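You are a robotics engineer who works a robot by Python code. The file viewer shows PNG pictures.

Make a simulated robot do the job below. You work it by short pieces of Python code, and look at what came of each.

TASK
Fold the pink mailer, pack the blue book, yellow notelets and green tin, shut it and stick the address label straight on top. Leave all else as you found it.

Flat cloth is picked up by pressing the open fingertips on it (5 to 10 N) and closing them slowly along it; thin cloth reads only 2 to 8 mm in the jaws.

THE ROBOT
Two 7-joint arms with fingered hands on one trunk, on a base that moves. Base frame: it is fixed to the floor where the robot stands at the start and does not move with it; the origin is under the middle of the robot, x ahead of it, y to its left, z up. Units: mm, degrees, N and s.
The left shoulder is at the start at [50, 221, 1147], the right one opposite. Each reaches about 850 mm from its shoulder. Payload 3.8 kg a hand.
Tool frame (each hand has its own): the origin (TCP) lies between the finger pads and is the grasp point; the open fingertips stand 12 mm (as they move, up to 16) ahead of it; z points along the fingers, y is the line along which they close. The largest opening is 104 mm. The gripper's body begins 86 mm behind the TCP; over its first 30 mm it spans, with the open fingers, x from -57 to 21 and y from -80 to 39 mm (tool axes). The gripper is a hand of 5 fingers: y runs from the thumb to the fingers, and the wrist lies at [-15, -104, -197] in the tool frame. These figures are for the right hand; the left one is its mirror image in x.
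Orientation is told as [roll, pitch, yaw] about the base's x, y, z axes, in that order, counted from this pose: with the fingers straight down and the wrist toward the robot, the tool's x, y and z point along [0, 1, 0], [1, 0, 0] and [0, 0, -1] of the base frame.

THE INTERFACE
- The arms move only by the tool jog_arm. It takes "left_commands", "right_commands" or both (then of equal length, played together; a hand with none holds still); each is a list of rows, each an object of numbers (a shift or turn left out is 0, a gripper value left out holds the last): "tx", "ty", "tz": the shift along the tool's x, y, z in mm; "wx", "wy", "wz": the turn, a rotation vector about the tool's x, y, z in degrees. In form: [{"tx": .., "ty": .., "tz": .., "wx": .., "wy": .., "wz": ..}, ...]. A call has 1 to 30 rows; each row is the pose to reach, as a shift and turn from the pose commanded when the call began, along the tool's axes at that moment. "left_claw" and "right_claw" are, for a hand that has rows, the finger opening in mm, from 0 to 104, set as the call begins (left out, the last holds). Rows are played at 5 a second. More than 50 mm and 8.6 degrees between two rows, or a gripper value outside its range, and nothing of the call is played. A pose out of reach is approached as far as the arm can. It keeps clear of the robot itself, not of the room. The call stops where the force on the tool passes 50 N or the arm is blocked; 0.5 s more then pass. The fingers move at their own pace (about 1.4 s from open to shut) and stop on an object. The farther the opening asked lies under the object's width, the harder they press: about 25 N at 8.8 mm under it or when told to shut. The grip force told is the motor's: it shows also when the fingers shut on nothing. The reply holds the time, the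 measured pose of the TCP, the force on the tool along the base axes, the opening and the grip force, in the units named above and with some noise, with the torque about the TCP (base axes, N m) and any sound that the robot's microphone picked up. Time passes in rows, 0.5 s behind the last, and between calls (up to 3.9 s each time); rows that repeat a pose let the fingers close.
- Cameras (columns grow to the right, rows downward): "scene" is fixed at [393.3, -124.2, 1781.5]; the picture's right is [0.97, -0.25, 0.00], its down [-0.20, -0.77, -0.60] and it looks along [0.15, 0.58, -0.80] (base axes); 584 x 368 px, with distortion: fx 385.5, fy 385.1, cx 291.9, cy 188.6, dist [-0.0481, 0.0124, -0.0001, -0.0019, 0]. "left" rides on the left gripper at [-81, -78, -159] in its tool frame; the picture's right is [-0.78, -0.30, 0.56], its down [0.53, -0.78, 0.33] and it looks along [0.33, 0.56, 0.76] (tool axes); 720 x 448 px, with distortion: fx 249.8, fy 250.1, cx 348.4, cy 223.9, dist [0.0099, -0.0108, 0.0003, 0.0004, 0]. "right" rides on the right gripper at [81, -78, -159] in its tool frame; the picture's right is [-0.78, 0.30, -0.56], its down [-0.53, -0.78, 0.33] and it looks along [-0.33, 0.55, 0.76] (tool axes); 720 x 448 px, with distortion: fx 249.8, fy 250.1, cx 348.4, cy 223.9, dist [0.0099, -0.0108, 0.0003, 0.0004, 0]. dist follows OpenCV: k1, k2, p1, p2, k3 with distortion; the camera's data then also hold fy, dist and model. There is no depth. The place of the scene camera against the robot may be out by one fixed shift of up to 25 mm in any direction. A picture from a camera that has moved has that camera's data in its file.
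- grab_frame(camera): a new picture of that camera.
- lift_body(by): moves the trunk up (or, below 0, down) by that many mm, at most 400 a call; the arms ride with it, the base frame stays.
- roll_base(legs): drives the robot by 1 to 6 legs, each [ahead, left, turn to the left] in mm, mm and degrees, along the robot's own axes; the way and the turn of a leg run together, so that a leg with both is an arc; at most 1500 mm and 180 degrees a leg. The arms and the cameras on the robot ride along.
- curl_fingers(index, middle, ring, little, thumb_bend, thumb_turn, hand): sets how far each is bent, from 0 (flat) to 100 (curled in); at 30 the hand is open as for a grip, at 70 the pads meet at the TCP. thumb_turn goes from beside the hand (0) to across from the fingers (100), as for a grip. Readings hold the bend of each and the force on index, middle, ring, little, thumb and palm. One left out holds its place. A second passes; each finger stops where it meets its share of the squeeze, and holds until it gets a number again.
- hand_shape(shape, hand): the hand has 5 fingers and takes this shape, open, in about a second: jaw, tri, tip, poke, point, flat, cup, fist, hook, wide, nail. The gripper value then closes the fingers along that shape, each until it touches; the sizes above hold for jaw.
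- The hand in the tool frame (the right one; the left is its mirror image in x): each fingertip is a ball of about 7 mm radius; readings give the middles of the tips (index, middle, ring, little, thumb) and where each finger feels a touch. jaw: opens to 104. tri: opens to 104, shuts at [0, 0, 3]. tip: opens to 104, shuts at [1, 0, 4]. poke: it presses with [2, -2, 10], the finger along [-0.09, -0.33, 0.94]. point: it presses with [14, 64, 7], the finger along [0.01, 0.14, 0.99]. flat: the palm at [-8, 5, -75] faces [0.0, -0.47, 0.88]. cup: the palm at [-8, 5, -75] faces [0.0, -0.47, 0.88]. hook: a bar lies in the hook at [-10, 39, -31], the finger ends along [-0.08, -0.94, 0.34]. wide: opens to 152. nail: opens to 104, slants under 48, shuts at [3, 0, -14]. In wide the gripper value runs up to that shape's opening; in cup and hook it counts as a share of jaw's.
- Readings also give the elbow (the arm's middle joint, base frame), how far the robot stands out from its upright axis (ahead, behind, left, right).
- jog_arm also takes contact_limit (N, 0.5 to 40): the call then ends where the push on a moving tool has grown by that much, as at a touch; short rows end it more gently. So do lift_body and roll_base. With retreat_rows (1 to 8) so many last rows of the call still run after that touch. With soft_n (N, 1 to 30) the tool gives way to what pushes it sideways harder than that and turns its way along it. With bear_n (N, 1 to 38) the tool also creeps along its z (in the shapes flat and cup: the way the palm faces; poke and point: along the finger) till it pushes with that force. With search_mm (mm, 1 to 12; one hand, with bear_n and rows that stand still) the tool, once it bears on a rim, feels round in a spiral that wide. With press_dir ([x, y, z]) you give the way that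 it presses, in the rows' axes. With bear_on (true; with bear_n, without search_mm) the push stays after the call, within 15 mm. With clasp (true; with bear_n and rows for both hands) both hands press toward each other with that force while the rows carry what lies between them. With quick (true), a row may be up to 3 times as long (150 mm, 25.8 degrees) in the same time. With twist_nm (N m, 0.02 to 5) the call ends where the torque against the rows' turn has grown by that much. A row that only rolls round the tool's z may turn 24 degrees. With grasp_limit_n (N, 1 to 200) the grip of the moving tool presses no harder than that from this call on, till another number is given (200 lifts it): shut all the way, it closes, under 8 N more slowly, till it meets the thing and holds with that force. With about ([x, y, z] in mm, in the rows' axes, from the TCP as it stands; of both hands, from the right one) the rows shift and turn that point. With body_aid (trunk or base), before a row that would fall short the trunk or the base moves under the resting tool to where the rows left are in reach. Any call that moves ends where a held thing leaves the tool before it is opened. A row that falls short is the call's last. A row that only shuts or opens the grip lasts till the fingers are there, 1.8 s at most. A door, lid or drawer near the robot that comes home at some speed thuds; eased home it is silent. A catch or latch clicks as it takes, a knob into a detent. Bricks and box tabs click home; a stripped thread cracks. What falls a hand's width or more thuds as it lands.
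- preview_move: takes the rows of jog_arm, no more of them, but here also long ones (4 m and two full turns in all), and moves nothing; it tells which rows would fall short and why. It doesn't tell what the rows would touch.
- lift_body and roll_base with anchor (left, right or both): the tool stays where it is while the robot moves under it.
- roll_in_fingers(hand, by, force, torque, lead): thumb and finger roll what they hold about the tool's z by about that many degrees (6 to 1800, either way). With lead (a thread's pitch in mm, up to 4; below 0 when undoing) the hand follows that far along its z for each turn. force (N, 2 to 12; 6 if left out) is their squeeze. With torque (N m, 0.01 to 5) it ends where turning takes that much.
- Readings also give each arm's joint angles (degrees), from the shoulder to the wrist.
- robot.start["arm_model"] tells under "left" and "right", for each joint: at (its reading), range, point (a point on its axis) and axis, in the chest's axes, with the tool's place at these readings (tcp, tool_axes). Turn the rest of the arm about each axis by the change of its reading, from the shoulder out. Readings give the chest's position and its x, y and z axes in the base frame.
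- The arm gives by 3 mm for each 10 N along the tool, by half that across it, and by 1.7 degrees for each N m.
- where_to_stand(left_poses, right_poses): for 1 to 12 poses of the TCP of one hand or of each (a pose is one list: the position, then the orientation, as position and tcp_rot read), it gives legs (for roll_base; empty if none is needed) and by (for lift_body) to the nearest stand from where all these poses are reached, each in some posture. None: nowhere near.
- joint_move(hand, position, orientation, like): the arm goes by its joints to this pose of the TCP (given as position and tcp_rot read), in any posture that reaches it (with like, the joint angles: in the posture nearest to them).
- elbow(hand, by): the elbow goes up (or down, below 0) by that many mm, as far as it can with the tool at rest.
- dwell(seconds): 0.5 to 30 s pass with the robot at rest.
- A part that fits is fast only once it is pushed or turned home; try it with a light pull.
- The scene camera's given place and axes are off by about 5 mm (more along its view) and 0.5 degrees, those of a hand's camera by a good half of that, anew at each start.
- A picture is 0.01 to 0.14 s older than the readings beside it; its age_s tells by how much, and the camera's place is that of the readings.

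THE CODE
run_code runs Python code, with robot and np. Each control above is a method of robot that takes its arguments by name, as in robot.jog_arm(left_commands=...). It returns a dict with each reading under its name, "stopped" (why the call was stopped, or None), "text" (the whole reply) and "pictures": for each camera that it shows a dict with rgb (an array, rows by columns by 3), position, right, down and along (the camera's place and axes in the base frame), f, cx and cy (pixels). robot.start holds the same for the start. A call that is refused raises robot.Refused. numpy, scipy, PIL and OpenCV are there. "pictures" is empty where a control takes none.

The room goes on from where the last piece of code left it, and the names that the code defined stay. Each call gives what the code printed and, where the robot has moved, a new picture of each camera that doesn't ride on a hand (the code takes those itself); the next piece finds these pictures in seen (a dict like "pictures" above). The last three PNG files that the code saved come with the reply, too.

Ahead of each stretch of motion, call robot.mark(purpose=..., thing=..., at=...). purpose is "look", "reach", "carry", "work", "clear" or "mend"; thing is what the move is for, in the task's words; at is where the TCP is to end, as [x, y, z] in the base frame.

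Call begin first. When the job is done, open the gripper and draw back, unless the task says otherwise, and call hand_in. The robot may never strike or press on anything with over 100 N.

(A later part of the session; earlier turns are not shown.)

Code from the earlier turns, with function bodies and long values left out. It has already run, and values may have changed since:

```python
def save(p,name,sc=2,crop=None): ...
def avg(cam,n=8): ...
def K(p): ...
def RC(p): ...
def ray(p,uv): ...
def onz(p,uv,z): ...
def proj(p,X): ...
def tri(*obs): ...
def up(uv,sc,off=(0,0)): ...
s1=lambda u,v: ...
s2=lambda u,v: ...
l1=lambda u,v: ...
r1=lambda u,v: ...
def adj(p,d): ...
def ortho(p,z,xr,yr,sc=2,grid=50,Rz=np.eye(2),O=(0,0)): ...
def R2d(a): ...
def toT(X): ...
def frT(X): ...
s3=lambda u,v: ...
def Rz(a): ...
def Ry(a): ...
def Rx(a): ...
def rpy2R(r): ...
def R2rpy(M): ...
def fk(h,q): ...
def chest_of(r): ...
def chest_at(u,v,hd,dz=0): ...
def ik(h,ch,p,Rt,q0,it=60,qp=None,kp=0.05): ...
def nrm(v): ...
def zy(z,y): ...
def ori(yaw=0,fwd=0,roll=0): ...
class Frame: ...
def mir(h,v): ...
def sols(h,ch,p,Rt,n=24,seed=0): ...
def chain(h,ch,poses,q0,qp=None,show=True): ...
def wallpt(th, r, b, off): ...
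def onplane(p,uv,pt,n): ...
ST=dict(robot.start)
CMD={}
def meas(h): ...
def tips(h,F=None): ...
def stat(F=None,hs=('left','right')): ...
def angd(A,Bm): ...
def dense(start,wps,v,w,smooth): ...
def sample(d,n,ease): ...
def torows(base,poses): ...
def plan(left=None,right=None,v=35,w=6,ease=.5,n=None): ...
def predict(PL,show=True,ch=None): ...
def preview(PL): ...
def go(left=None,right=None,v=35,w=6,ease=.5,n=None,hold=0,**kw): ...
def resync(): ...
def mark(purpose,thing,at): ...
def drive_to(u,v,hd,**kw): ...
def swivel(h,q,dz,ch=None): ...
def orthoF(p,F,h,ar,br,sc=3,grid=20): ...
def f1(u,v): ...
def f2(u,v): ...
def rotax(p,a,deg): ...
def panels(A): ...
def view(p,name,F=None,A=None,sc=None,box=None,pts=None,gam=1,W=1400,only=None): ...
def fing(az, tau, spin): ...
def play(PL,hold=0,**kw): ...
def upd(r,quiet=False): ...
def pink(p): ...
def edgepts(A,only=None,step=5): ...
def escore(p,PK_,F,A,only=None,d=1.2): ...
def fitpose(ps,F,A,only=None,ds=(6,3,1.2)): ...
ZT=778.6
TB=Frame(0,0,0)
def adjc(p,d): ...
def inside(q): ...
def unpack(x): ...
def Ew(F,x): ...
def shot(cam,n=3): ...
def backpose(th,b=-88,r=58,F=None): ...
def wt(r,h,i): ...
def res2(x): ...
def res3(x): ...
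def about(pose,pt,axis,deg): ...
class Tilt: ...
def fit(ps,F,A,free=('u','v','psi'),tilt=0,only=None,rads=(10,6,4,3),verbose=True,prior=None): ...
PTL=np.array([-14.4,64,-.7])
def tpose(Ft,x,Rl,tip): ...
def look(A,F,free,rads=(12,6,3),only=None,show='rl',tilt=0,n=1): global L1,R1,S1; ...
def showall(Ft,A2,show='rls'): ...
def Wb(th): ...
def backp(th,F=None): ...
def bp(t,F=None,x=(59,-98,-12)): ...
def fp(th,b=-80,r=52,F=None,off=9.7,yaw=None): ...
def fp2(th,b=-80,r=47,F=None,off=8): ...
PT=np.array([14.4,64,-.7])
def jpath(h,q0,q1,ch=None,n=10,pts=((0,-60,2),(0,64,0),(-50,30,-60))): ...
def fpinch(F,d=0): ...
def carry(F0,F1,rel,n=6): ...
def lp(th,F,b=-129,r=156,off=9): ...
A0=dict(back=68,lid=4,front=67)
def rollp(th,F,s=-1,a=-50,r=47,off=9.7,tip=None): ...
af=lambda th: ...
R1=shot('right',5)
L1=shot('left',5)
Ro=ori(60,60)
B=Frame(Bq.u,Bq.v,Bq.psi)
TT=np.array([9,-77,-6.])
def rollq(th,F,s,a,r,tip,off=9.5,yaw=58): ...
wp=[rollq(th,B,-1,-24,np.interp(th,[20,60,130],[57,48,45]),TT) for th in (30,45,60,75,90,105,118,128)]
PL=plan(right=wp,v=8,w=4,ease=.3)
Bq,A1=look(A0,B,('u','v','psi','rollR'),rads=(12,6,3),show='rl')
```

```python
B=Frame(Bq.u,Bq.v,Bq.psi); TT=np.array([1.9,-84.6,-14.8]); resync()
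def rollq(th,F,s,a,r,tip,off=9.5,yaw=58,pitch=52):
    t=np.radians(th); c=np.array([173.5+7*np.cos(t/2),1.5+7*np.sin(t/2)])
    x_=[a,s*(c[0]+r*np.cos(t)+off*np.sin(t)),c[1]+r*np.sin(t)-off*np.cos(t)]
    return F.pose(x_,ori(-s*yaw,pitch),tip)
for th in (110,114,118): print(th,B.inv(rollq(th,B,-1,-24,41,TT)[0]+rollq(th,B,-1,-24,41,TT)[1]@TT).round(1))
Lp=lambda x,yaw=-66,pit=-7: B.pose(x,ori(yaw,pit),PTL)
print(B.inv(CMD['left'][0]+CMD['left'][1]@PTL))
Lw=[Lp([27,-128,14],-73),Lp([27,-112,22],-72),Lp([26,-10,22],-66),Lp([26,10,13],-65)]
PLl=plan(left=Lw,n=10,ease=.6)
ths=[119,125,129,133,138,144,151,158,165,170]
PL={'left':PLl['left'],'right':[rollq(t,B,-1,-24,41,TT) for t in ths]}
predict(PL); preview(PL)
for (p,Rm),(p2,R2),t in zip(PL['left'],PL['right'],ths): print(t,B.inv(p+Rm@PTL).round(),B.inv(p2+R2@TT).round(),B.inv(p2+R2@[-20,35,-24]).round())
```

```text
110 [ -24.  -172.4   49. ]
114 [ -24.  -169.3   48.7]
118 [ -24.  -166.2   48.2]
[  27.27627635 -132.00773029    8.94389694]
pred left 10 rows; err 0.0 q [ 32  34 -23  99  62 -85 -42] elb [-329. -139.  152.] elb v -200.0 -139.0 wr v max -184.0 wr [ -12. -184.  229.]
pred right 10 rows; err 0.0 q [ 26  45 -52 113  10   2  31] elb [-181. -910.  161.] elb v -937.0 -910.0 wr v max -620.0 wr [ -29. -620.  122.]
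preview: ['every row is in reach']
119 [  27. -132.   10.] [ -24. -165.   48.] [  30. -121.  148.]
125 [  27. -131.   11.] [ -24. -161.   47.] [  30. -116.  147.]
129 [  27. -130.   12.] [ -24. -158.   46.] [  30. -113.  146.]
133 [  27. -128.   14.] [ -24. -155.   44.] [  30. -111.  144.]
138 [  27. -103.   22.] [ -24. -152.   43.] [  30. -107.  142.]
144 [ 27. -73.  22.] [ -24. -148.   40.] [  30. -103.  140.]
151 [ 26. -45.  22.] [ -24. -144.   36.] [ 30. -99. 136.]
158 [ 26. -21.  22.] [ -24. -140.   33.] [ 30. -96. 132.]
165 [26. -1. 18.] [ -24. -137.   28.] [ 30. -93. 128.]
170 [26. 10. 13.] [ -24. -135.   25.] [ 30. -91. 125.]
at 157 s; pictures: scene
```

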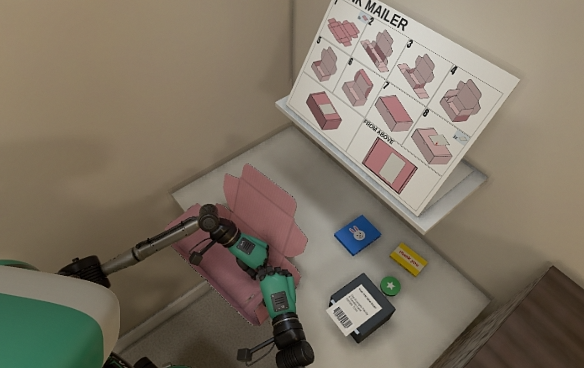

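```python
Lw=[Lp([27,-132,10],-73),Lp([27,-132,14],-73),Lp([27,-130,20],-73),Lp([27,-122,26],-73),Lp([27,-100,30],-72),Lp([27,-72,31],-70),Lp([26,-45,31],-68),Lp([26,-20,29],-66),Lp([26,0,26],-65),Lp([26,10,23],-65)]
PL={'left':Lw,'right':[rollq(t,B,-1,-24,41,TT) for t in ths]}
mark('work','pink mailer, right inner wall',PL['right'][-1][0])
r=play(PL)
CMD['left']=meas('left')
A0['rollR']=168
Bq,A1=look(A0,B,('u','v','psi','rollR'),rads=(12,6,3),show='rl'); print(ST['right_fingertips'][4],ST['right_bend'],ST['right_touch'])
```

```text
Traceback (most recent call last):
  File "code76", line 4, in <module>
    r=play(PL)
  File "code25", line 5, in play
    r=upd(robot.jog_arm(**{h+'_commands':torows(CMD[h],ps[i:j]) for h,ps in PL.items()},**kw))
          ~~~~~~~~~~~~~^^^^^^^^^^^^^^^^^^^^^^^^^^^^^^^^^^^^^^^^^^^^^^^^^^^^^^^^^^^^^^^^^^^^^^
Refused: row 1 steps farther than a row can; nothing moved
at 157 s; pictures: scene
```

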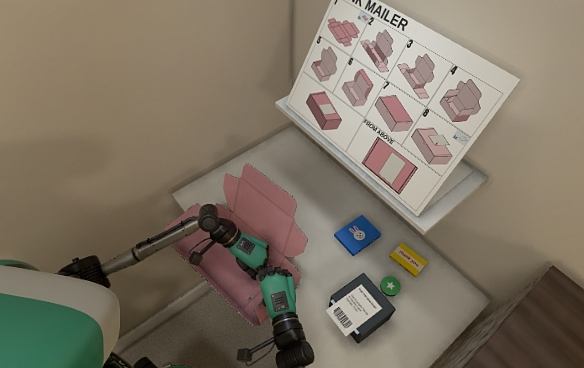

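```python
Lp=lambda x,yaw=-66,pit=7: B.pose(x,ori(yaw,pit),PTL)
Lw=[Lp([27,-132,10],-73),Lp([27,-132,14],-73),Lp([27,-130,20],-73),Lp([27,-122,26],-73),Lp([27,-100,30],-71),Lp([27,-72,31],-68),Lp([26,-45,31],-65),Lp([26,-20,29],-62),Lp([26,0,26],-60),Lp([26,10,23],-59)]
PL={'left':Lw,'right':[rollq(t,B,-1,-24,41,TT) for t in ths]}
o=predict(PL)
assert o['left'][1][:,1].max()<-115
r=play(PL)
CMD['left']=meas('left')
A0['rollR']=168
Bq,A1=look(A0,B,('u','v','psi','rollR'),rads=(12,6,3),show='rl'); print(ST['right_fingertips'][4],ST['right_bend'],ST['right_touch'])
```

```text
pred left 10 rows; err 0.0 q [ 19  35 -13 104  69 -73 -46] elb [-380. -143.  135.] elb v -198.0 -143.0 wr v max -154.0 wr [ -57. -154.  198.]
pred right 10 rows; err 0.0 q [ 26  45 -52 113  10   2  31] elb [-181. -910.  161.] elb v -937.0 -910.0 wr v max -620.0 wr [ -29. -620.  122.]
  left off 6.5 mm 3.6 deg, force 1.0
{'u': 16.6, 'v': -311.3, 'psi': 3.4, 'rollR': 170.0} n [115, 56, 188] med 1.78
t 160.0 base [56.1, 1.1, 38.0] chest [64.7, 5.8, 1151.7]
left tcp [-2.  53.2  9.1] rpy [  0.7  -3.5 -54.1] F [0.6 0.8 0.1] gap 96.0 point ff [0.0, 0.1, 0.0, 0.1, 0.0, 0.0]
   idx [23.3 -5.5 11.8] thumb [ 1.  18.6 37.4] q [ 21  36 -15 104  66 -74 -44] elbT [-379. -140.  140.]
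right tcp [  19.3 -102.1   82.9] rpy [  0.3 -52.1  63.2] F [-0.7 -0.3 -0.4] gap 75.5 fingers ff [0.1, 0.1, 0.0, 0.0, 0.0, 0.0]
   idx [  -7.8 -144.5  113.1] thumb [  -7.5 -158.9   24.9] q [ 25  44 -51 114  10   2  30] elbT [-180. -912.  158.]
[-1.6, -84.3, -13.9] [100.0, 100.0, 100.0, 100.0, 0.0, 96.0] [None, None, None, None, [5.6, -82.1, -10.1]]
at 160 s; pictures: scene, r.png, l.png
```

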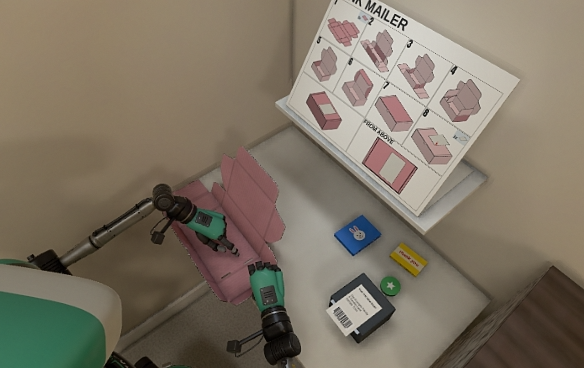

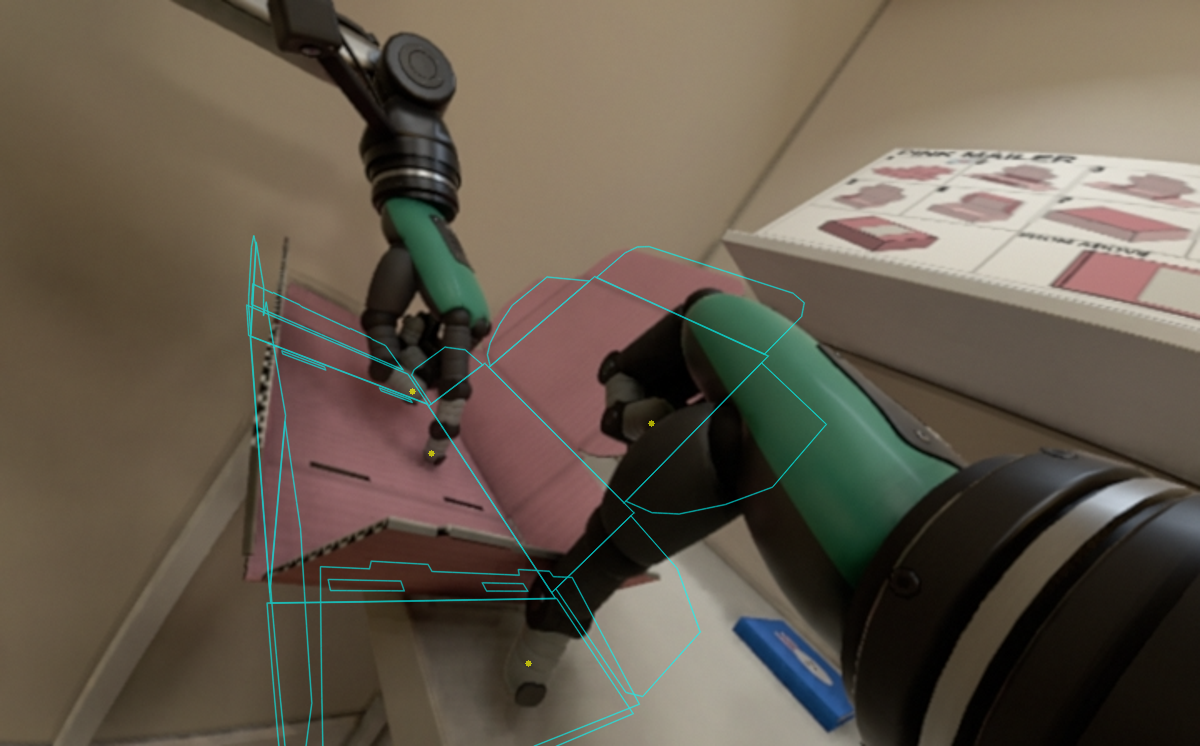

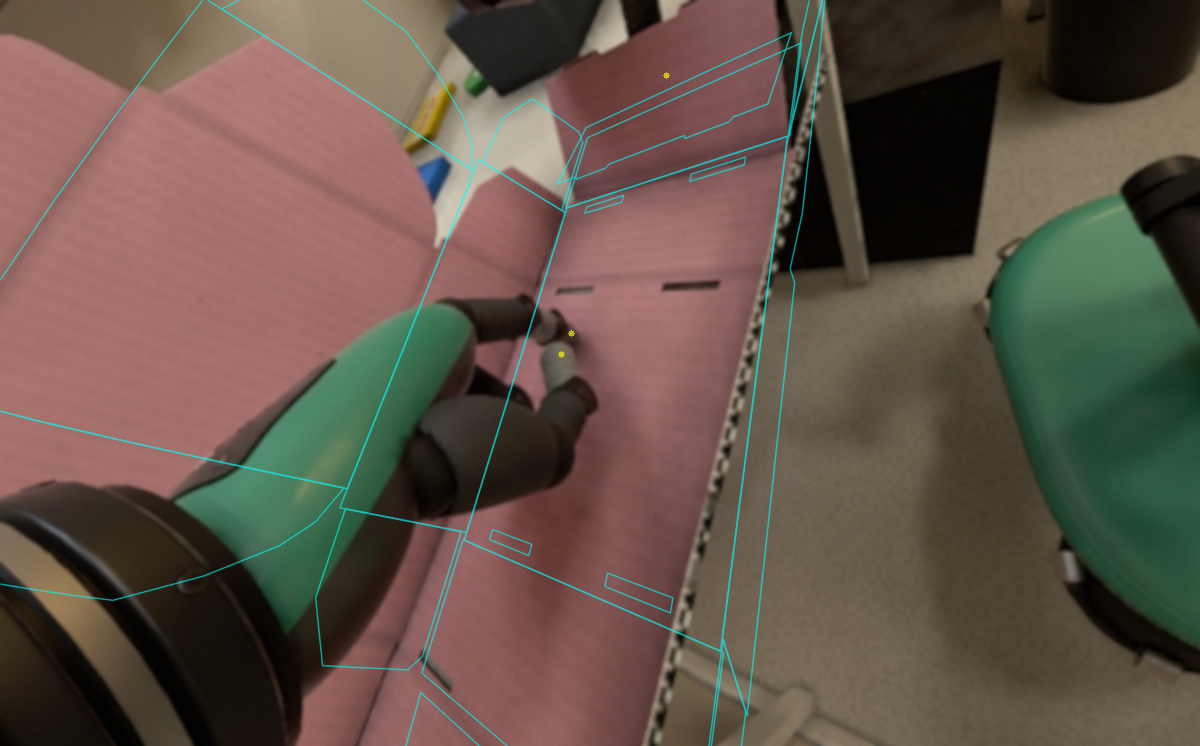

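```python
for nm,uv in [('slotRf',(340,470)),('slotRb',(463,503))]:
    print(nm,TB.inv(onz(R1,up(uv,1200/720),ZT+3)).round(1))
for nm,uv in [('slotRf',(691,286)),('slotRb',(575,290))]:
    print(nm,TB.inv(onz(L1,up(uv,1200/720),ZT+3)).round(1))
A0['rollR']=65
Bq,A1=look(A0,Frame(30,-245,-8),('u','v','psi','rollR'),rads=(20,12,6,3),show='rls')
```

```text
slotRf [ -16.6 -344.7    3. ]
slotRb [  57.8 -348.1    3. ]
slotRf [ -17.2 -344.7    3. ]
slotRb [  57.3 -348.3    3. ]
{'u': 26.2, 'v': -242.3, 'psi': -2.5, 'rollR': 55.6} n [291, 197, 284] med 0.89
t 160.0 base [56.1, 1.1, 38.0] chest [64.7, 5.8, 1151.7]
left tcp [-14.  -16.6   9.1] rpy [  0.7  -3.5 -48.2] F [0.5 0.9 0.1] gap 96.0 point ff [0.0, 0.1, 0.0, 0.1, 0.0, 0.0]
   idx [ 17.2 -72.5  11.8] thumb [ -7.4 -50.8  37.4] q [ 21  36 -15 104  66 -74 -44] elbT [-379. -140.  140.]
right tcp [  23.1 -169.    82.9] rpy [  0.3 -52.1  69.1] F [-0.7 -0.4 -0.4] gap 75.5 fingers ff [0.1, 0.1, 0.0, 0.0, 0.0, 0.0]
   idx [   0.6 -214.   113.1] thumb [   2.3 -228.2   24.9] q [ 25  44 -51 114  10   2  30] elbT [-180. -912.  158.]
at 160 s; pictures: r.png, l.png, s.png
```

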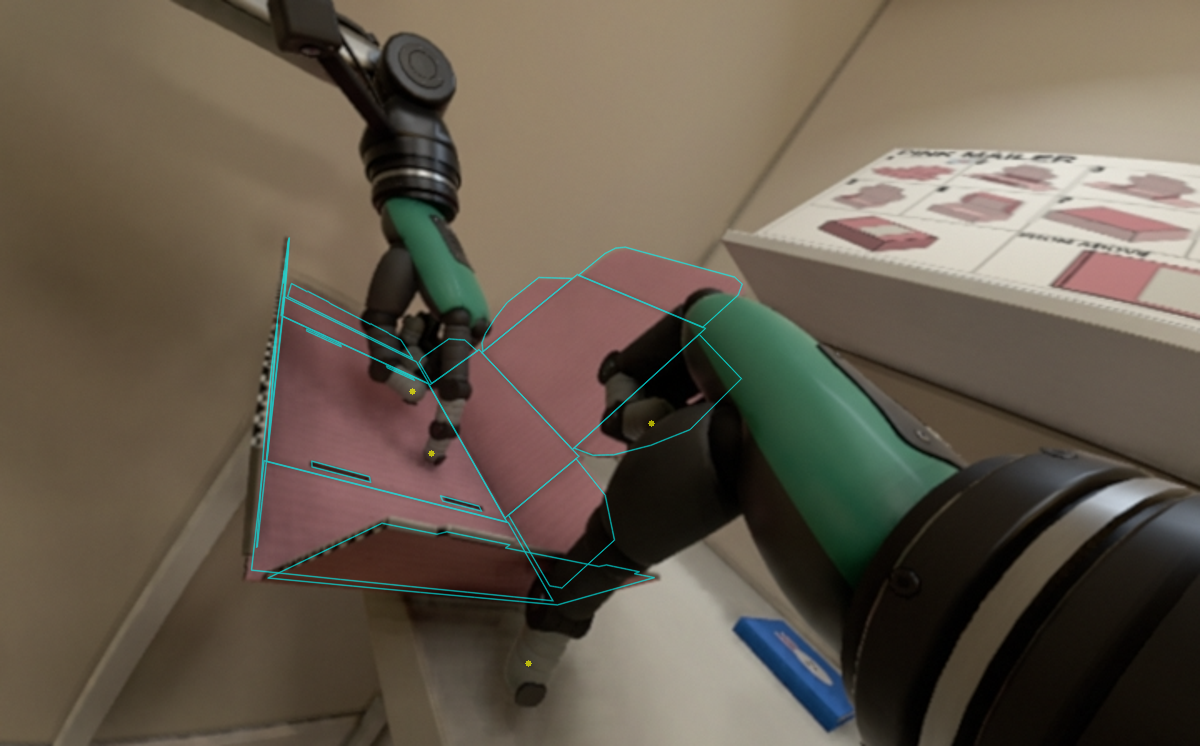

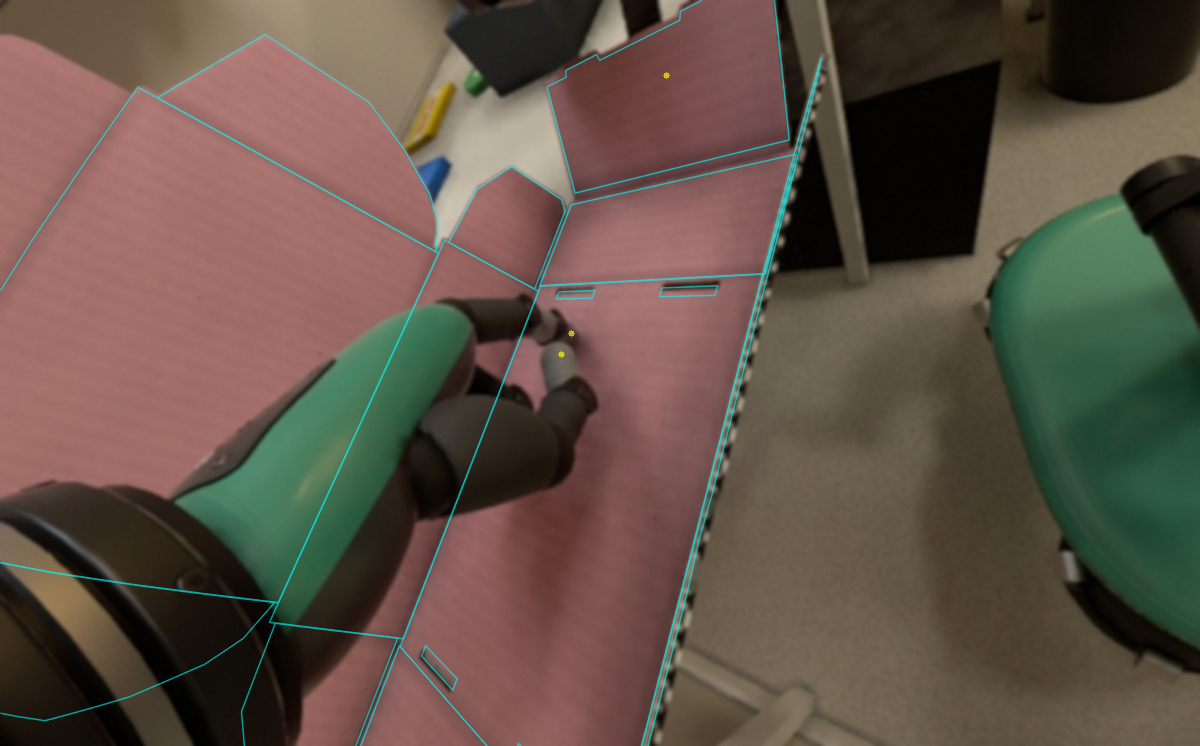

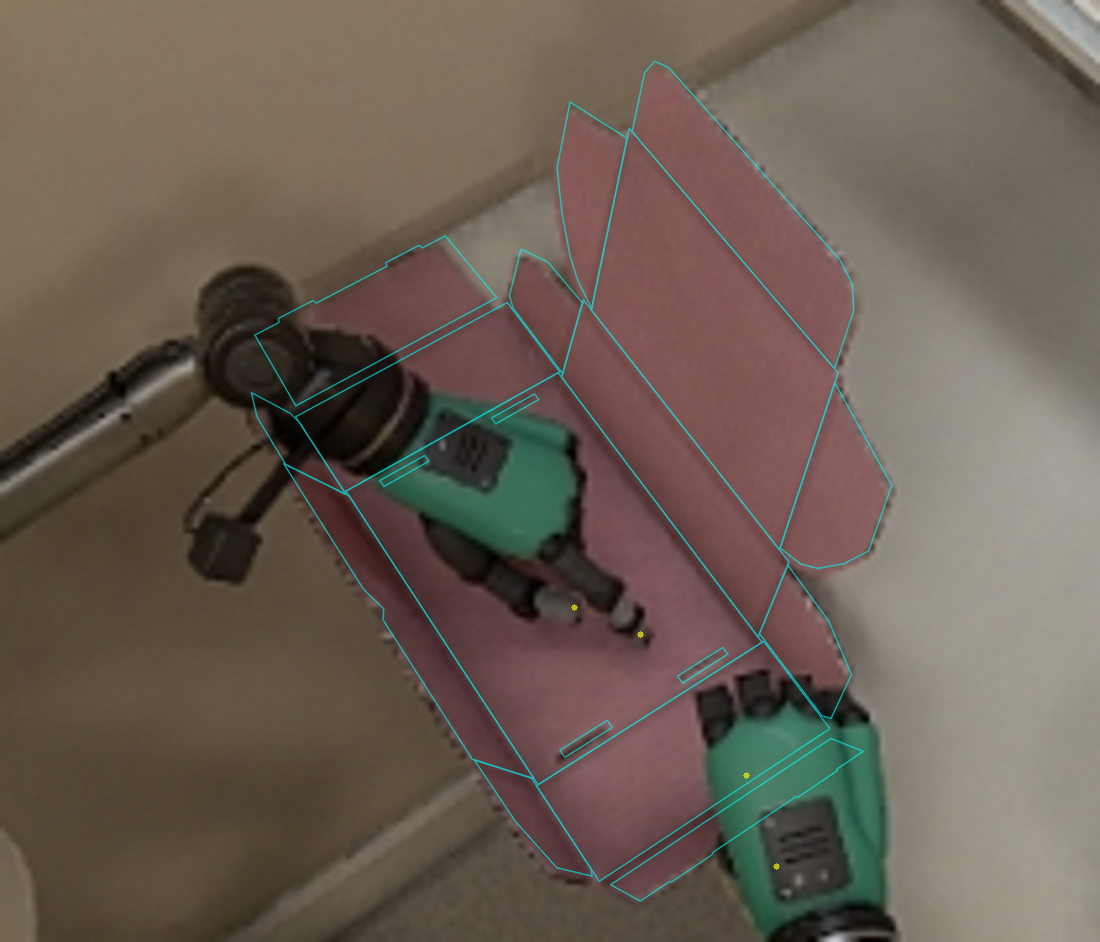

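```python
B=Frame(Bq.u,Bq.v,Bq.psi); resync()
B2=Frame(B.u-2,B.v-95,B.psi)
Lw=[B.pose([22,-100,13],ori(-52,5),PTL),B.pose([32,-165,12],ori(-55,6),PTL)]
Rw=[B.pose([0,-262,50],ori(70,48),TT),B2.pose([20,-240,170],ori(78,25),PT)]
PL1=plan(left=Lw,right=Rw,v=22,ease=.3)
o=predict(PL1)
for (p,Rm),(p2,R2) in zip(PL1['left'],PL1['right']): print(B.inv(p+Rm@PTL).round(),B.inv(p2+R2@TT).round(),TB.inv(p2+R2@TT).round(),B.inv(p2+R2@[-20,35,-24]).round(),TB.inv(p2+R2@[-58,-52,-100]).round())
chain('right',chest_of(ST),[('a',Rw[0]),('b',Rw[1]),('pre',B2.pose([108,-160,100],ori(88,0),PT)),('dn',B2.pose([100,-150,38],ori(88,0),PT)),('mid',B2.pose([45,-125,45],ori(60,-10),PT)),('end',B2.pose([48,-78,45],ori(30,-10),PT))],ST['right_joint angles']);
```

```text
pred left 11 rows; err 0.0 q [ 26  28 -24 102  63 -74 -43] elb [-342. -171.  124.] elb v -171.0 -140.0 wr v max -164.0 wr [ -25. -234.  190.]
pred right 11 rows; err 0.0 q [ 137   97 -144  127  -52   32  119] elb [ -237. -1031.   337.] elb v -1031.0 -926.0 wr v max -633.0 wr [   3. -814.  277.]
[ 19. -80.  13.] [  -1. -243.   36.] [  15. -485.   36.] [  44. -186.  134.] [  53. -550.  116.]
[ 20. -88.  13.] [  -0. -262.   50.] [  15. -504.   50.] [  46. -201.  145.] [  54. -565.  131.]
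[ 21. -97.  13.] [   0. -286.   57.] [  14. -528.   57.] [  46. -220.  149.] [  56. -585.  140.]
[  23. -105.   13.] [   1. -311.   65.] [  13. -553.   65.] [  46. -240.  153.] [  57. -606.  150.]
[  24. -115.   13.] [   1. -337.   73.] [  13. -579.   73.] [  47. -262.  158.] [  59. -627.  160.]
[  26. -124.   13.] [   2. -364.   82.] [  12. -606.   82.] [  47. -284.  162.] [  60. -649.  170.]
[  27. -134.   12.] [   2. -390.   91.] [  12. -632.   91.] [  48. -305.  166.] [  62. -670.  180.]
[  29. -142.   12.] [   3. -414.   99.] [  11. -656.   99.] [  48. -326.  170.] [  63. -690.  189.]
[  30. -151.   12.] [   4. -437.  107.] [  11. -680.  107.] [  48. -345.  173.] [  65. -708.  197.]
[  31. -159.   12.] [   4. -458.  114.] [  11. -700.  114.] [  48. -363.  176.] [  66. -725.  205.]
[  32. -165.   12.] [   5. -475.  120.] [  11. -717.  120.] [  48. -377.  179.] [  67. -738.  211.]
a          [ 31  54 -54 119  14  -1  34] err 0/0 elb [-168. -943.  199.] wr [ -26. -648.  157.]
b          [ 138   97 -145  127  -52   33  119] err 0/0 elb [ -237. -1031.   337.] wr [   3. -814.  277.]
pre        [ 126   44 -140   96  -34   34  120] err 0/0 elb [ -60. -882.  451.] wr [ 141. -672.  297.]
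dn         [ 117   42 -139   93  -34   27  117] err 0/0 elb [ -45. -867.  420.] wr [ 134. -662.  235.]
mid        [ 129   31 -147  106  -54   22  172] err 27/27 elb [ -47. -823.  480.] wr [  77. -605.  268.]
end        [ 123   21 -147   96  -25   14  172] err 58/58 elb [ -31. -770.  462.] wr [  92. -564.  235.]
at 160 s; pictures: none, as the robot has not moved
```

```python
print(robot.start['arm_model']['right'].keys() if isinstance(robot.start['arm_model']['right'],dict) else '')
am=robot.start['arm_model']['right']
try: print([j['range'] for j in am['joints']])
except Exception as e: print(am)
ch=chest_of(ST)
for y0,p0 in ((70,10),(60,10),(80,20),(45,0)):
    print('--',y0,p0)
    chain('right',ch,[('a',Rw[0]),('b',B2.pose([70,-130,170],ori(y0-5,30),PT)),('pre',B2.pose([108,-160,100],ori(y0,p0),PT)),('dn',B2.pose([100,-150,38],ori(y0,p0),PT)),('mid',B2.pose([45,-125,45],ori(45,-5),PT)),('end',B2.pose([48,-78,45],ori(30,-5),PT))],ST['right_joint angles']);
print(ST['left_fingertips'])
```

```text
dict_keys(['at', 'range', 'point', 'axis', 'slides', 'tcp', 'tool_axes'])
{'at': [53.42, 0.98, -38.57, 109.33, 6.57, -115.17, 41.01], 'range': [[-66.0, 170.0], [-23.0, 147.0], [-147.0, 147.0], [2.0, 144.0], [-164.0, 164.0], [-115.0, 115.0], [-172.0, 172.0]], 'point': [[39.8, -152.2, 0.2], [39.8, -221.2, 0.2], [110.1, -222.7, -52.0], [288.3, -207.8, -155.4], [334.5, -139.8, -83.6], [375.0, -7.4, 91.2], [413.9, -7.4, 52.3]], 'axis': [[0.0, -1.0, -0.0001], [-0.5958, 0.0001, -0.8031], [0.803, -0.017, -0.5957], [0.3607, -0.7818, 0.5086], [0.1818, 0.5938, 0.7838], [0.463, -0.7549, 0.4646], [0.7079, -0.0005, -0.7063]], 'slides': [False, False, False, False, False, False, False], 'tcp': [506.1, 7.5, -89.5], 'tool_axes': [[0.0006, 1.0, -0.0001], [0.9901, -0.0006, 0.1403], [0.1403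, -0.0002, -0.9901]]}
-- 70 10
a          [ 31  54 -54 119  14  -1  34] err 0/0 elb [-168. -943.  199.] wr [ -26. -648.  157.]
b          [ 77  74 -89 127  49 -13  26] err 0/0 elb [-143. -987.  329.] wr [   2. -700.  256.]
pre        [  95   66 -104  111   93  -29  -14] err 0/0 elb [-105. -959.  353.] wr [  76. -698.  264.]
dn         [  89   61 -108  108   86  -21  -11] err 0/0 elb [ -92. -944.  334.] wr [  68. -688.  202.]
mid        [  89   52 -102  125   48  -58   57] err 0/0 elb [ -64. -906.  331.] wr [ -27. -588.  256.]
end        [ 87  37 -99 119  43 -72  78] err 0/0 elb [ -33. -836.  315.] wr [ -51. -513.  256.]
-- 60 10
a          [ 31  54 -54 119  14  -1  34] err 0/0 elb [-168. -943.  199.] wr [ -26. -648.  157.]
b          [ 38  69 -49 134  28 -30  40] err 0/0 elb [-167. -984.  266.] wr [ -37. -682.  256.]
pre        [ 57  65 -62 118  65 -42   8] err 0/0 elb [-131. -966.  282.] wr [  43. -686.  264.]
dn         [ 52  61 -66 114  56 -36  11] err 0/0 elb [-132. -955.  257.] wr [  35. -676.  202.]
mid        [ 55  50 -65 125  42 -72  41] err 0/0 elb [-102. -908.  233.] wr [ -27. -588.  256.]
end        [ 56  34 -68 119  30 -86  60] err 0/0 elb [ -82. -837.  203.] wr [ -51. -513.  256.]
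-- 80 20
a          [ 31  54 -54 119  14  -1  34] err 0/0 elb [-168. -943.  199.] wr [ -26. -648.  157.]
b          [ 123   64 -138  118   26    9   58] err 0/0 elb [-110. -961.  408.] wr [  43. -712.  256.]
pre        [ 123   53 -146  102   15   21   69] err 0/0 elb [ -77. -919.  425.] wr [ 105. -728.  227.]
dn         [ 107   52 -137   98   18   18   61] err 0/0 elb [ -65. -912.  376.] wr [  98. -718.  165.]
mid        [ 129   32 -144  125   48  -34   86] err 0/0 elb [ -48. -830.  478.] wr [ -27. -588.  256.]
end        [ 122   22 -133  119   53  -49  102] err 0/0 elb [ -30. -769.  462.] wr [ -51. -513.  256.]
-- 45 0
a          [ 31  54 -54 119  14  -1  34] err 0/0 elb [-168. -943.  199.] wr [ -26. -648.  157.]
b          [ 17  49 -33 140   7 -54  43] err 0/0 elb [-203. -939.  171.] wr [ -87. -642.  256.]
pre        [ 41  48 -39 122  46 -75  23] err 0/0 elb [-130. -915.  205.] wr [  21. -637.  297.]
dn         [ 35  46 -43 119  39 -67  24] err 0/0 elb [-146. -911.  186.] wr [  13. -627.  235.]
mid        [ 38  41 -47 125  36 -80  30] err 0/0 elb [-137. -887.  174.] wr [ -27. -588.  256.]
end        [ 41  27 -54 119  21 -92  47] err 0/0 elb [-125. -816.  149.] wr [ -51. -513.  256.]
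[[-14.0, 62.4, 0.9], [10.2, -7.7, -56.1], [25.0, -9.7, -63.0], [37.5, -9.9, -66.7], [-17.6, 31.5, -26.6]]
at 160 s; pictures: none, as the robot has not moved
```

```python
Lw1=[B.pose([22,-100,13],ori(-52,5),PTL),B.pose([32,-165,12],ori(-55,6),PTL)]
Lw2=[B2.pose([32,-169,12],ori(-55,6),PTL)]
Lw3=[B2.pose([30,-140,17],ori(-55,6),PTL),B2.pose([27,-20,18],ori(-57,6),PTL),B2.pose([27,8,14],ori(-57,6),PTL)]
def seg(h,start,wps,n,ease=.5): return sample(dense(start,wps,30,6,0),n,ease)
Ls=seg('left',CMD['left'],Lw1,5,.3); Ls+=seg('left',Ls[-1],Lw2,9,.7); Ls+=seg('left',Ls[-1],Lw3,8,.6)
Rw=[B.pose([0,-258,52],ori(66,48),TT),B2.pose([100,-172,150],ori(52,14),PT)]
Rs=seg('right',CMD['right'],Rw,11,.4); Rs+=[Rs[-1]]*(len(Ls)-len(Rs))
PL={'left':Ls,'right':Rs}; o=predict(PL); preview(PL)
for (p,Rm),(p2,R2) in list(zip(Ls,Rs))[:15]: print(B.inv(p+Rm@PTL).round(),B.inv(p2+R2@TT).round(),B.inv(p2+R2@[-20,35,-24]).round(),TB.inv(p2+R2@[-58,-52,-100]).round())
```

```text
pred left 22 rows; err 0.0 q [ 27  33 -18  95  72 -77 -55] elb [-344. -144.  141.] elb v -213.0 -143.0 wr v max -154.0 wr [ -19. -154.  192.]
pred right 22 rows; err 0.0 q [ 54  71 -56 129  55 -44  26] elb [-150. -985.  298.] elb v -985.0 -919.0 wr v max -628.0 wr [   2. -693.  300.]
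preview: ['every row is in reach']
[ 20. -90.  13.] [  -1. -239.   35.] [  45. -183.  133.] [  51. -547.  114.]
[  23. -109.   13.] [  -0. -253.   48.] [  49. -196.  144.] [  50. -560.  128.]
[  27. -130.   13.] [   1. -270.   58.] [  55. -209.  149.] [  52. -573.  140.]
[  30. -149.   12.] [   3. -287.   66.] [  62. -223.  152.] [  55. -587.  151.]
[  32. -165.   12.] [   6. -306.   76.] [  69. -237.  154.] [  58. -601.  163.]
[  32. -171.   12.] [   8. -323.   86.] [  77. -252.  157.] [  62. -614.  174.]
[  32. -180.   12.] [  11. -341.   96.] [  85. -267.  159.] [  67. -627.  185.]
[  33. -193.   12.] [  14. -356.  105.] [  92. -281.  161.] [  71. -639.  195.]
[  33. -206.   12.] [  16. -370.  114.] [  98. -295.  163.] [  76. -649.  205.]
[  33. -223.   12.] [  19. -382.  122.] [ 104. -306.  165.] [  80. -658.  213.]
[  34. -236.   12.] [  21. -391.  128.] [ 108. -315.  166.] [  83. -664.  218.]
[  34. -249.   12.] [  21. -391.  128.] [ 108. -315.  166.] [  83. -664.  218.]
[  34. -258.   12.] [  21. -391.  128.] [ 108. -315.  166.] [  83. -664.  218.]
[  34. -264.   12.] [  21. -391.  128.] [ 108. -315.  166.] [  83. -664.  218.]
[  33. -251.   14.] [  21. -391.  128.] [ 108. -315.  166.] [  83. -664.  218.]
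at 160 s; pictures: scene
```

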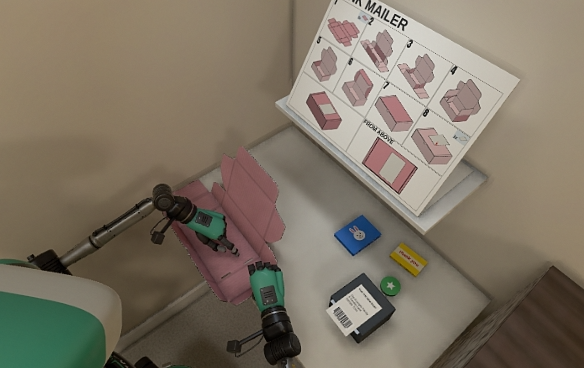

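```python
mark('mend','pink mailer',Ls[-1][0])
r=play(PL)
A0['rollR']=56
Bq,A1=look(A0,B2,('u','v','psi','rollR'),rads=(20,12,6,3),show='rls')
```

```text
left off 3.3 mm 0.2 deg, force 0.4
  right off 2.3 mm 0.5 deg, force 0.6
{'u': 23.2, 'v': -341.9, 'psi': -2.4, 'rollR': 53.8} n [283, 102, 277] med 0.78
t 165.0 base [56.1, 1.1, 38.0] chest [64.7, 5.6, 1151.7]
left tcp [ 5.3 71.5  4.3] rpy [ -0.   -5.8 -57.2] F [ 0.1 -0.4  0.1] gap 96.0 point ff [0.4, 0.1, 0.1, 0.0, 0.0, 0.0]
   idx [27.6 11.5  9.9] thumb [ 6.  37.9 33.9] q [ 27  33 -18  95  72 -78 -55] elbT [-345. -148.  139.]
right tcp [  71.4 -225.5  133.4] rpy [  0.4 -14.3  51.8] F [ 0.3 -0.6  0.1] gap 75.5 fingers ff [0.1, 0.0, 0.0, 0.0, 0.0, 0.0]
   idx [  54.5 -239.   187.9] thumb [  20.  -293.4  126. ] q [ 52  71 -54 129  55 -44  26] elbT [-152. -987.  290.]
at 165 s; pictures: scene, r.png, l.png, s.png
```

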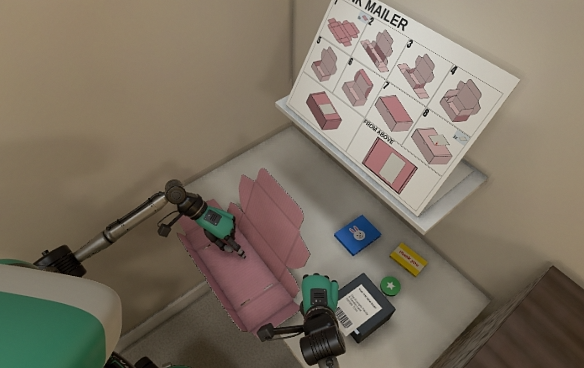

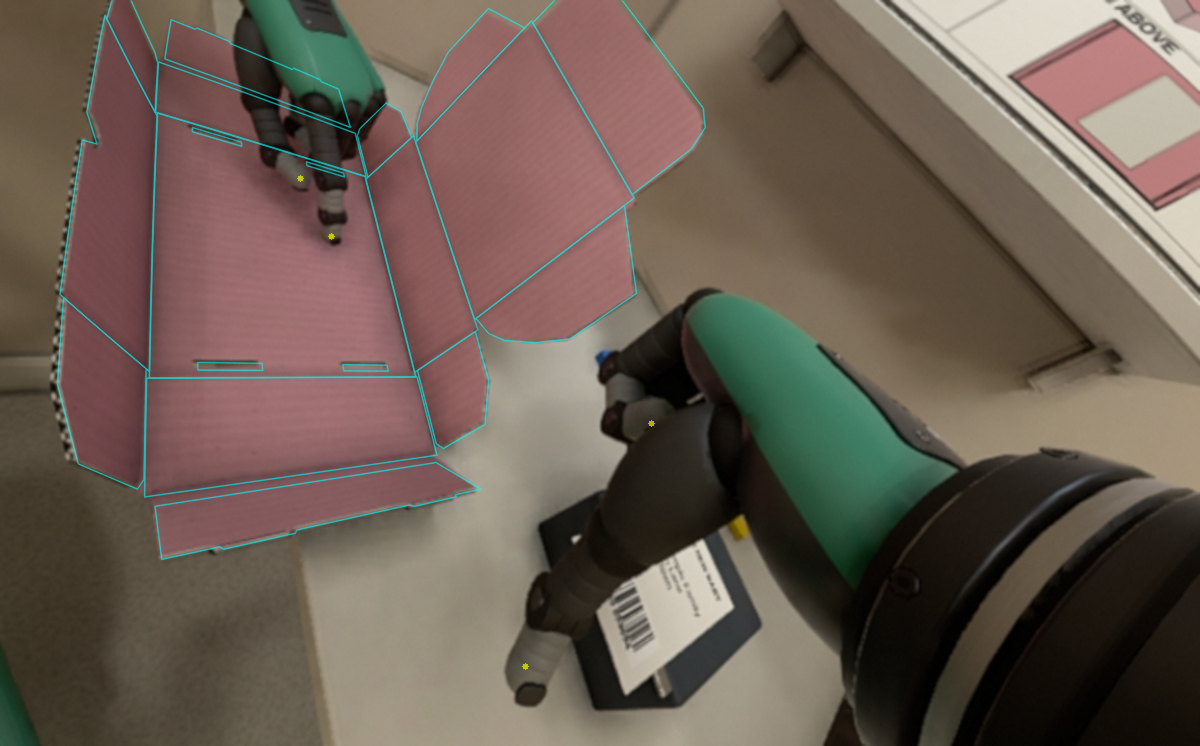

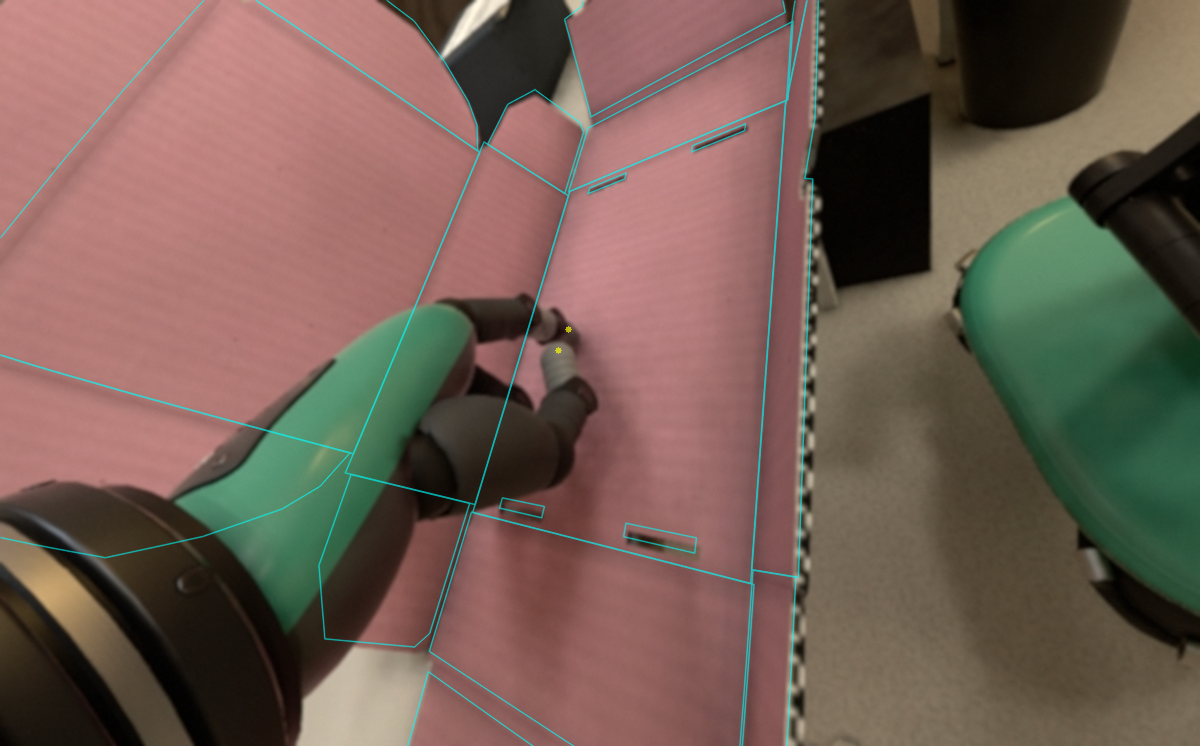

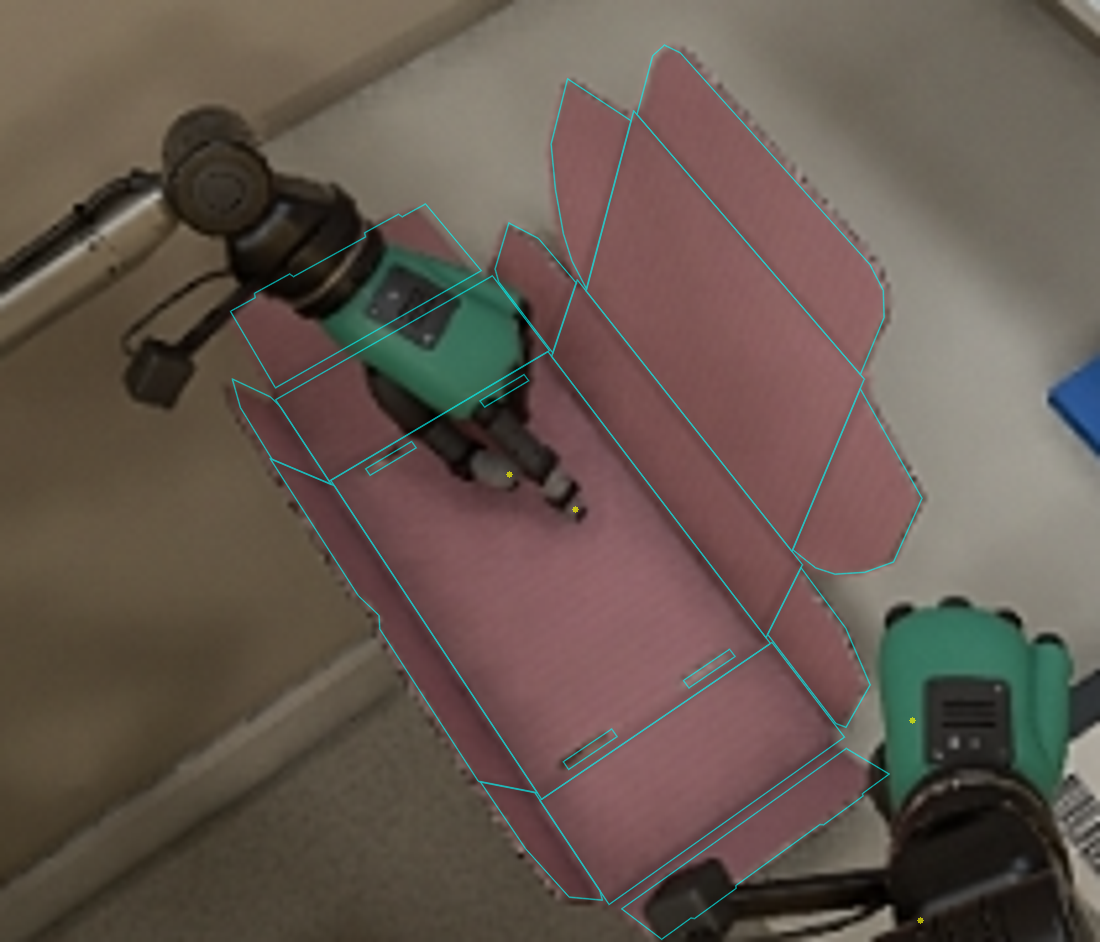

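```python
B=Frame(Bq.u,Bq.v,Bq.psi); resync()
def down(h): return [round(float(z),4) for z in CMD[h][1].T@np.array([0,0,-1.])]
mark('work','pink mailer, hold the base down',CMD['left'][0])
r=go(left=[CMD['left']],n=1,hold=3,bear_n=20,press_dir=down('left'))
mark('reach','pink mailer, back right ear',B.pose([106,-156,38],ori(48,-4),PT)[0])
upd(robot.hand_shape(shape='point',hand='right'))
print(ST['right_fingertips'])
wp=[B.pose([105,-168,85],ori(49,2),PT),B.pose([106,-157,38],ori(48,-4),PT)]
PL=plan(right=wp,v=22,w=5,ease=.6); predict(PL); r=play(PL)
Bq,A1=look(A0,B,('u','v','psi'),rads=(8,4,3),show='rl'); print(ST['right_fingertips'])
```

```text
[[14.2, 61.2, -0.1], [-10.0, -6.6, -57.5], [-25.0, -8.6, -62.2], [-37.0, -10.2, -67.1], [18.4, 28.7, -25.2]]
pred right 5 rows; err 0.0 q [ 55  54 -62 115  51 -62  26] elb [-111. -929.  247.] elb v -979.0 -929.0 wr v max -634.0 wr [  36. -634.  246.]
  right off 3.5 mm 0.4 deg, force 1.0
{'u': 23.1, 'v': -344.5, 'psi': -2.0} n [95, 102, 287] med 0.77
t 169.2 base [56.1, 1.1, 38.0] chest [64.0, 4.6, 1152.0]
left tcp [ 6.8 72.2 -1.4] rpy [  0.   -8.3 -57.6] F [-1.8  1.1 17.2] gap 96.0 point ff [16.4, 0.0, 0.1, 0.0, 0.1, 0.0]
   idx [29.  11.1  9. ] thumb [ 6.6 39.7 29.5] q [ 26  32 -17  94  73 -76 -58] elbT [-347. -151.  134.]
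right tcp [  75.7 -210.4   42.8] rpy [-0.2  4.1 47.9] F [-0.2  0.7  0.6] gap 95.8 point ff [0.0, 0.1, 0.0, 0.0, 0.1, 0.0]
   idx [ 106.4 -155.1   38. ] thumb [  84.5 -173.5   67.7] q [ 56  54 -63 115  52 -62  26] elbT [-111. -928.  250.]
[[14.3, 61.8, 0.3], [-10.0, -6.6, -57.5], [-25.0, -8.6, -62.2], [-37.0, -10.2, -67.1], [18.1, 31.5, -27.3]]
at 169 s; pictures: scene, r.png, l.png
```

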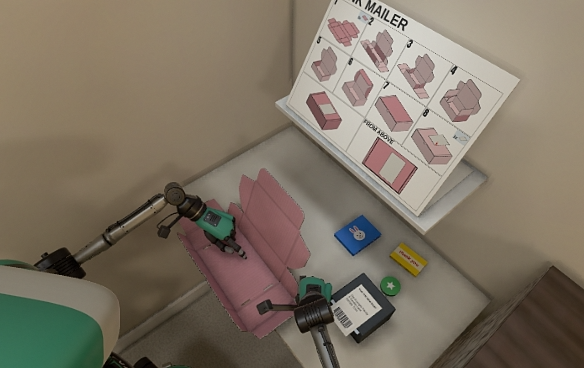

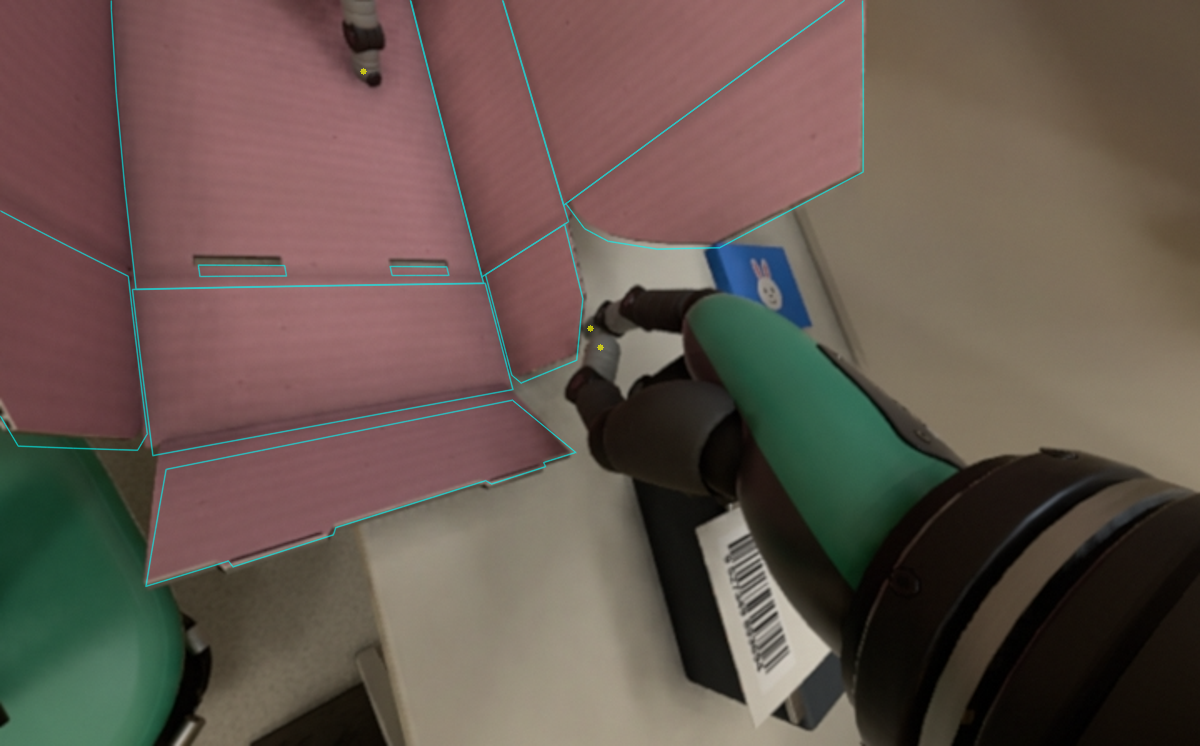

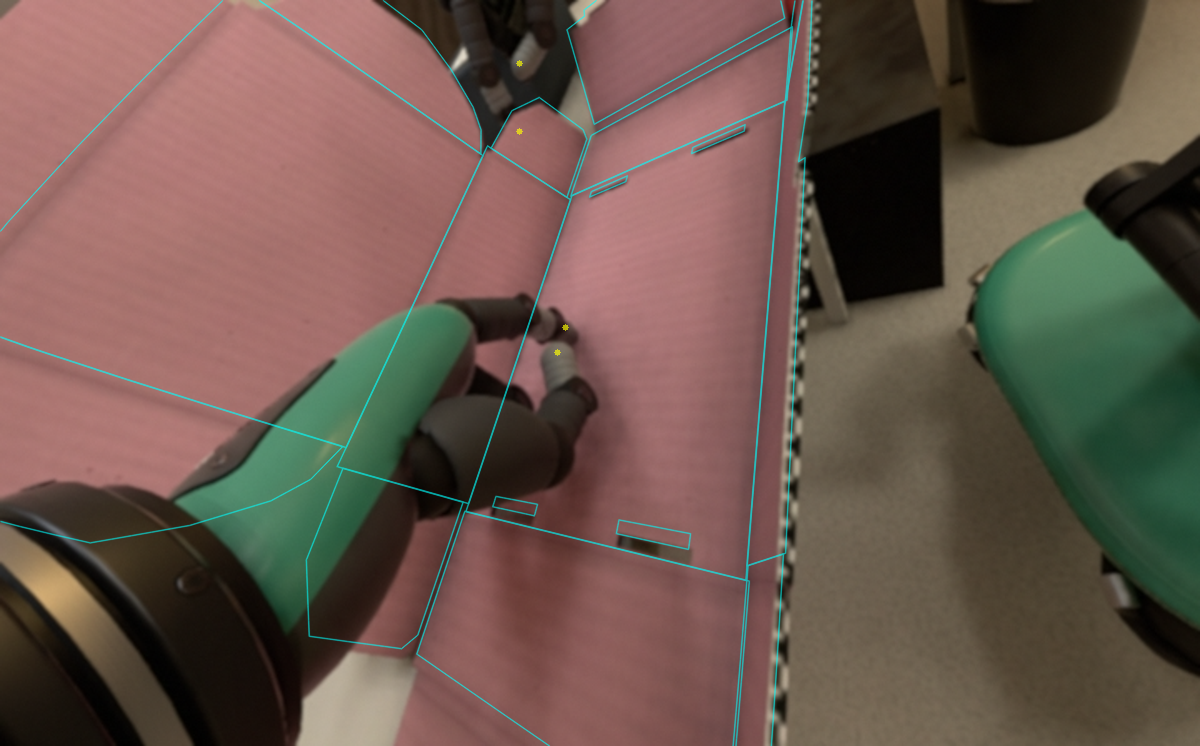

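```python
B=Frame(23.2,-343,-2.2); PT=np.array([14.3,62,0.3])
EP=[(86,-155,38),(62,-151,39),(43,-138,41),(35,-116,44),(38,-96,46),(48,-83,47),(57,-77,47)]
wp=[B.pose(x,ori(48,-4),PT) for x in EP]
mark('work','pink mailer, back right ear',wp[-1][0])
PL=plan(right=wp,v=10,ease=.3); predict(PL); r=play(PL,hold=7)
A0.update(ebR=135,back=60)
Bq,A1=look(A0,B,('ebR','back'),rads=(16,8,4,3),show='rl')
```

```text
pred right 15 rows; err 0.0 q [ 57  41 -66 117  42 -71  37] elb [ -85. -870.  222.] elb v -935.0 -870.0 wr v max -552.0 wr [  -8. -552.  256.]
  right off 3.4 mm 0.2 deg, force 1.6
{'ebR': 235.5, 'back': 61.5} n [161, 101, 279] med 1.00
t 173.9 base [56.1, 1.1, 38.0] chest [64.0, 4.4, 1152.1]
left tcp [ 6.8 70.3 -1. ] rpy [  0.   -8.4 -57.4] F [ 0.7 -0.9 17.3] gap 96.0 point ff [16.7, 0.0, 0.0, 0.1, 0.1, 0.0]
   idx [27.6 10.5  7.8] thumb [ 6.6 37.8 29.9] q [ 26  32 -17  94  73 -76 -57] elbT [-347. -151.  139.]
right tcp [  26.4 -135.8   52.5] rpy [-0.2  4.  48.1] F [-1.1 -0.3  1.1] gap 0.0 point ff [0.8, 0.0, 0.1, 0.0, 0.0, 0.1]
   idx [ 57.8 -80.1  47.8] thumb [ 35.1 -98.9  77.5] q [ 57  42 -66 117  42 -71  37] elbT [ -83. -873.  221.]
at 174 s; pictures: scene, r.png, l.png
```

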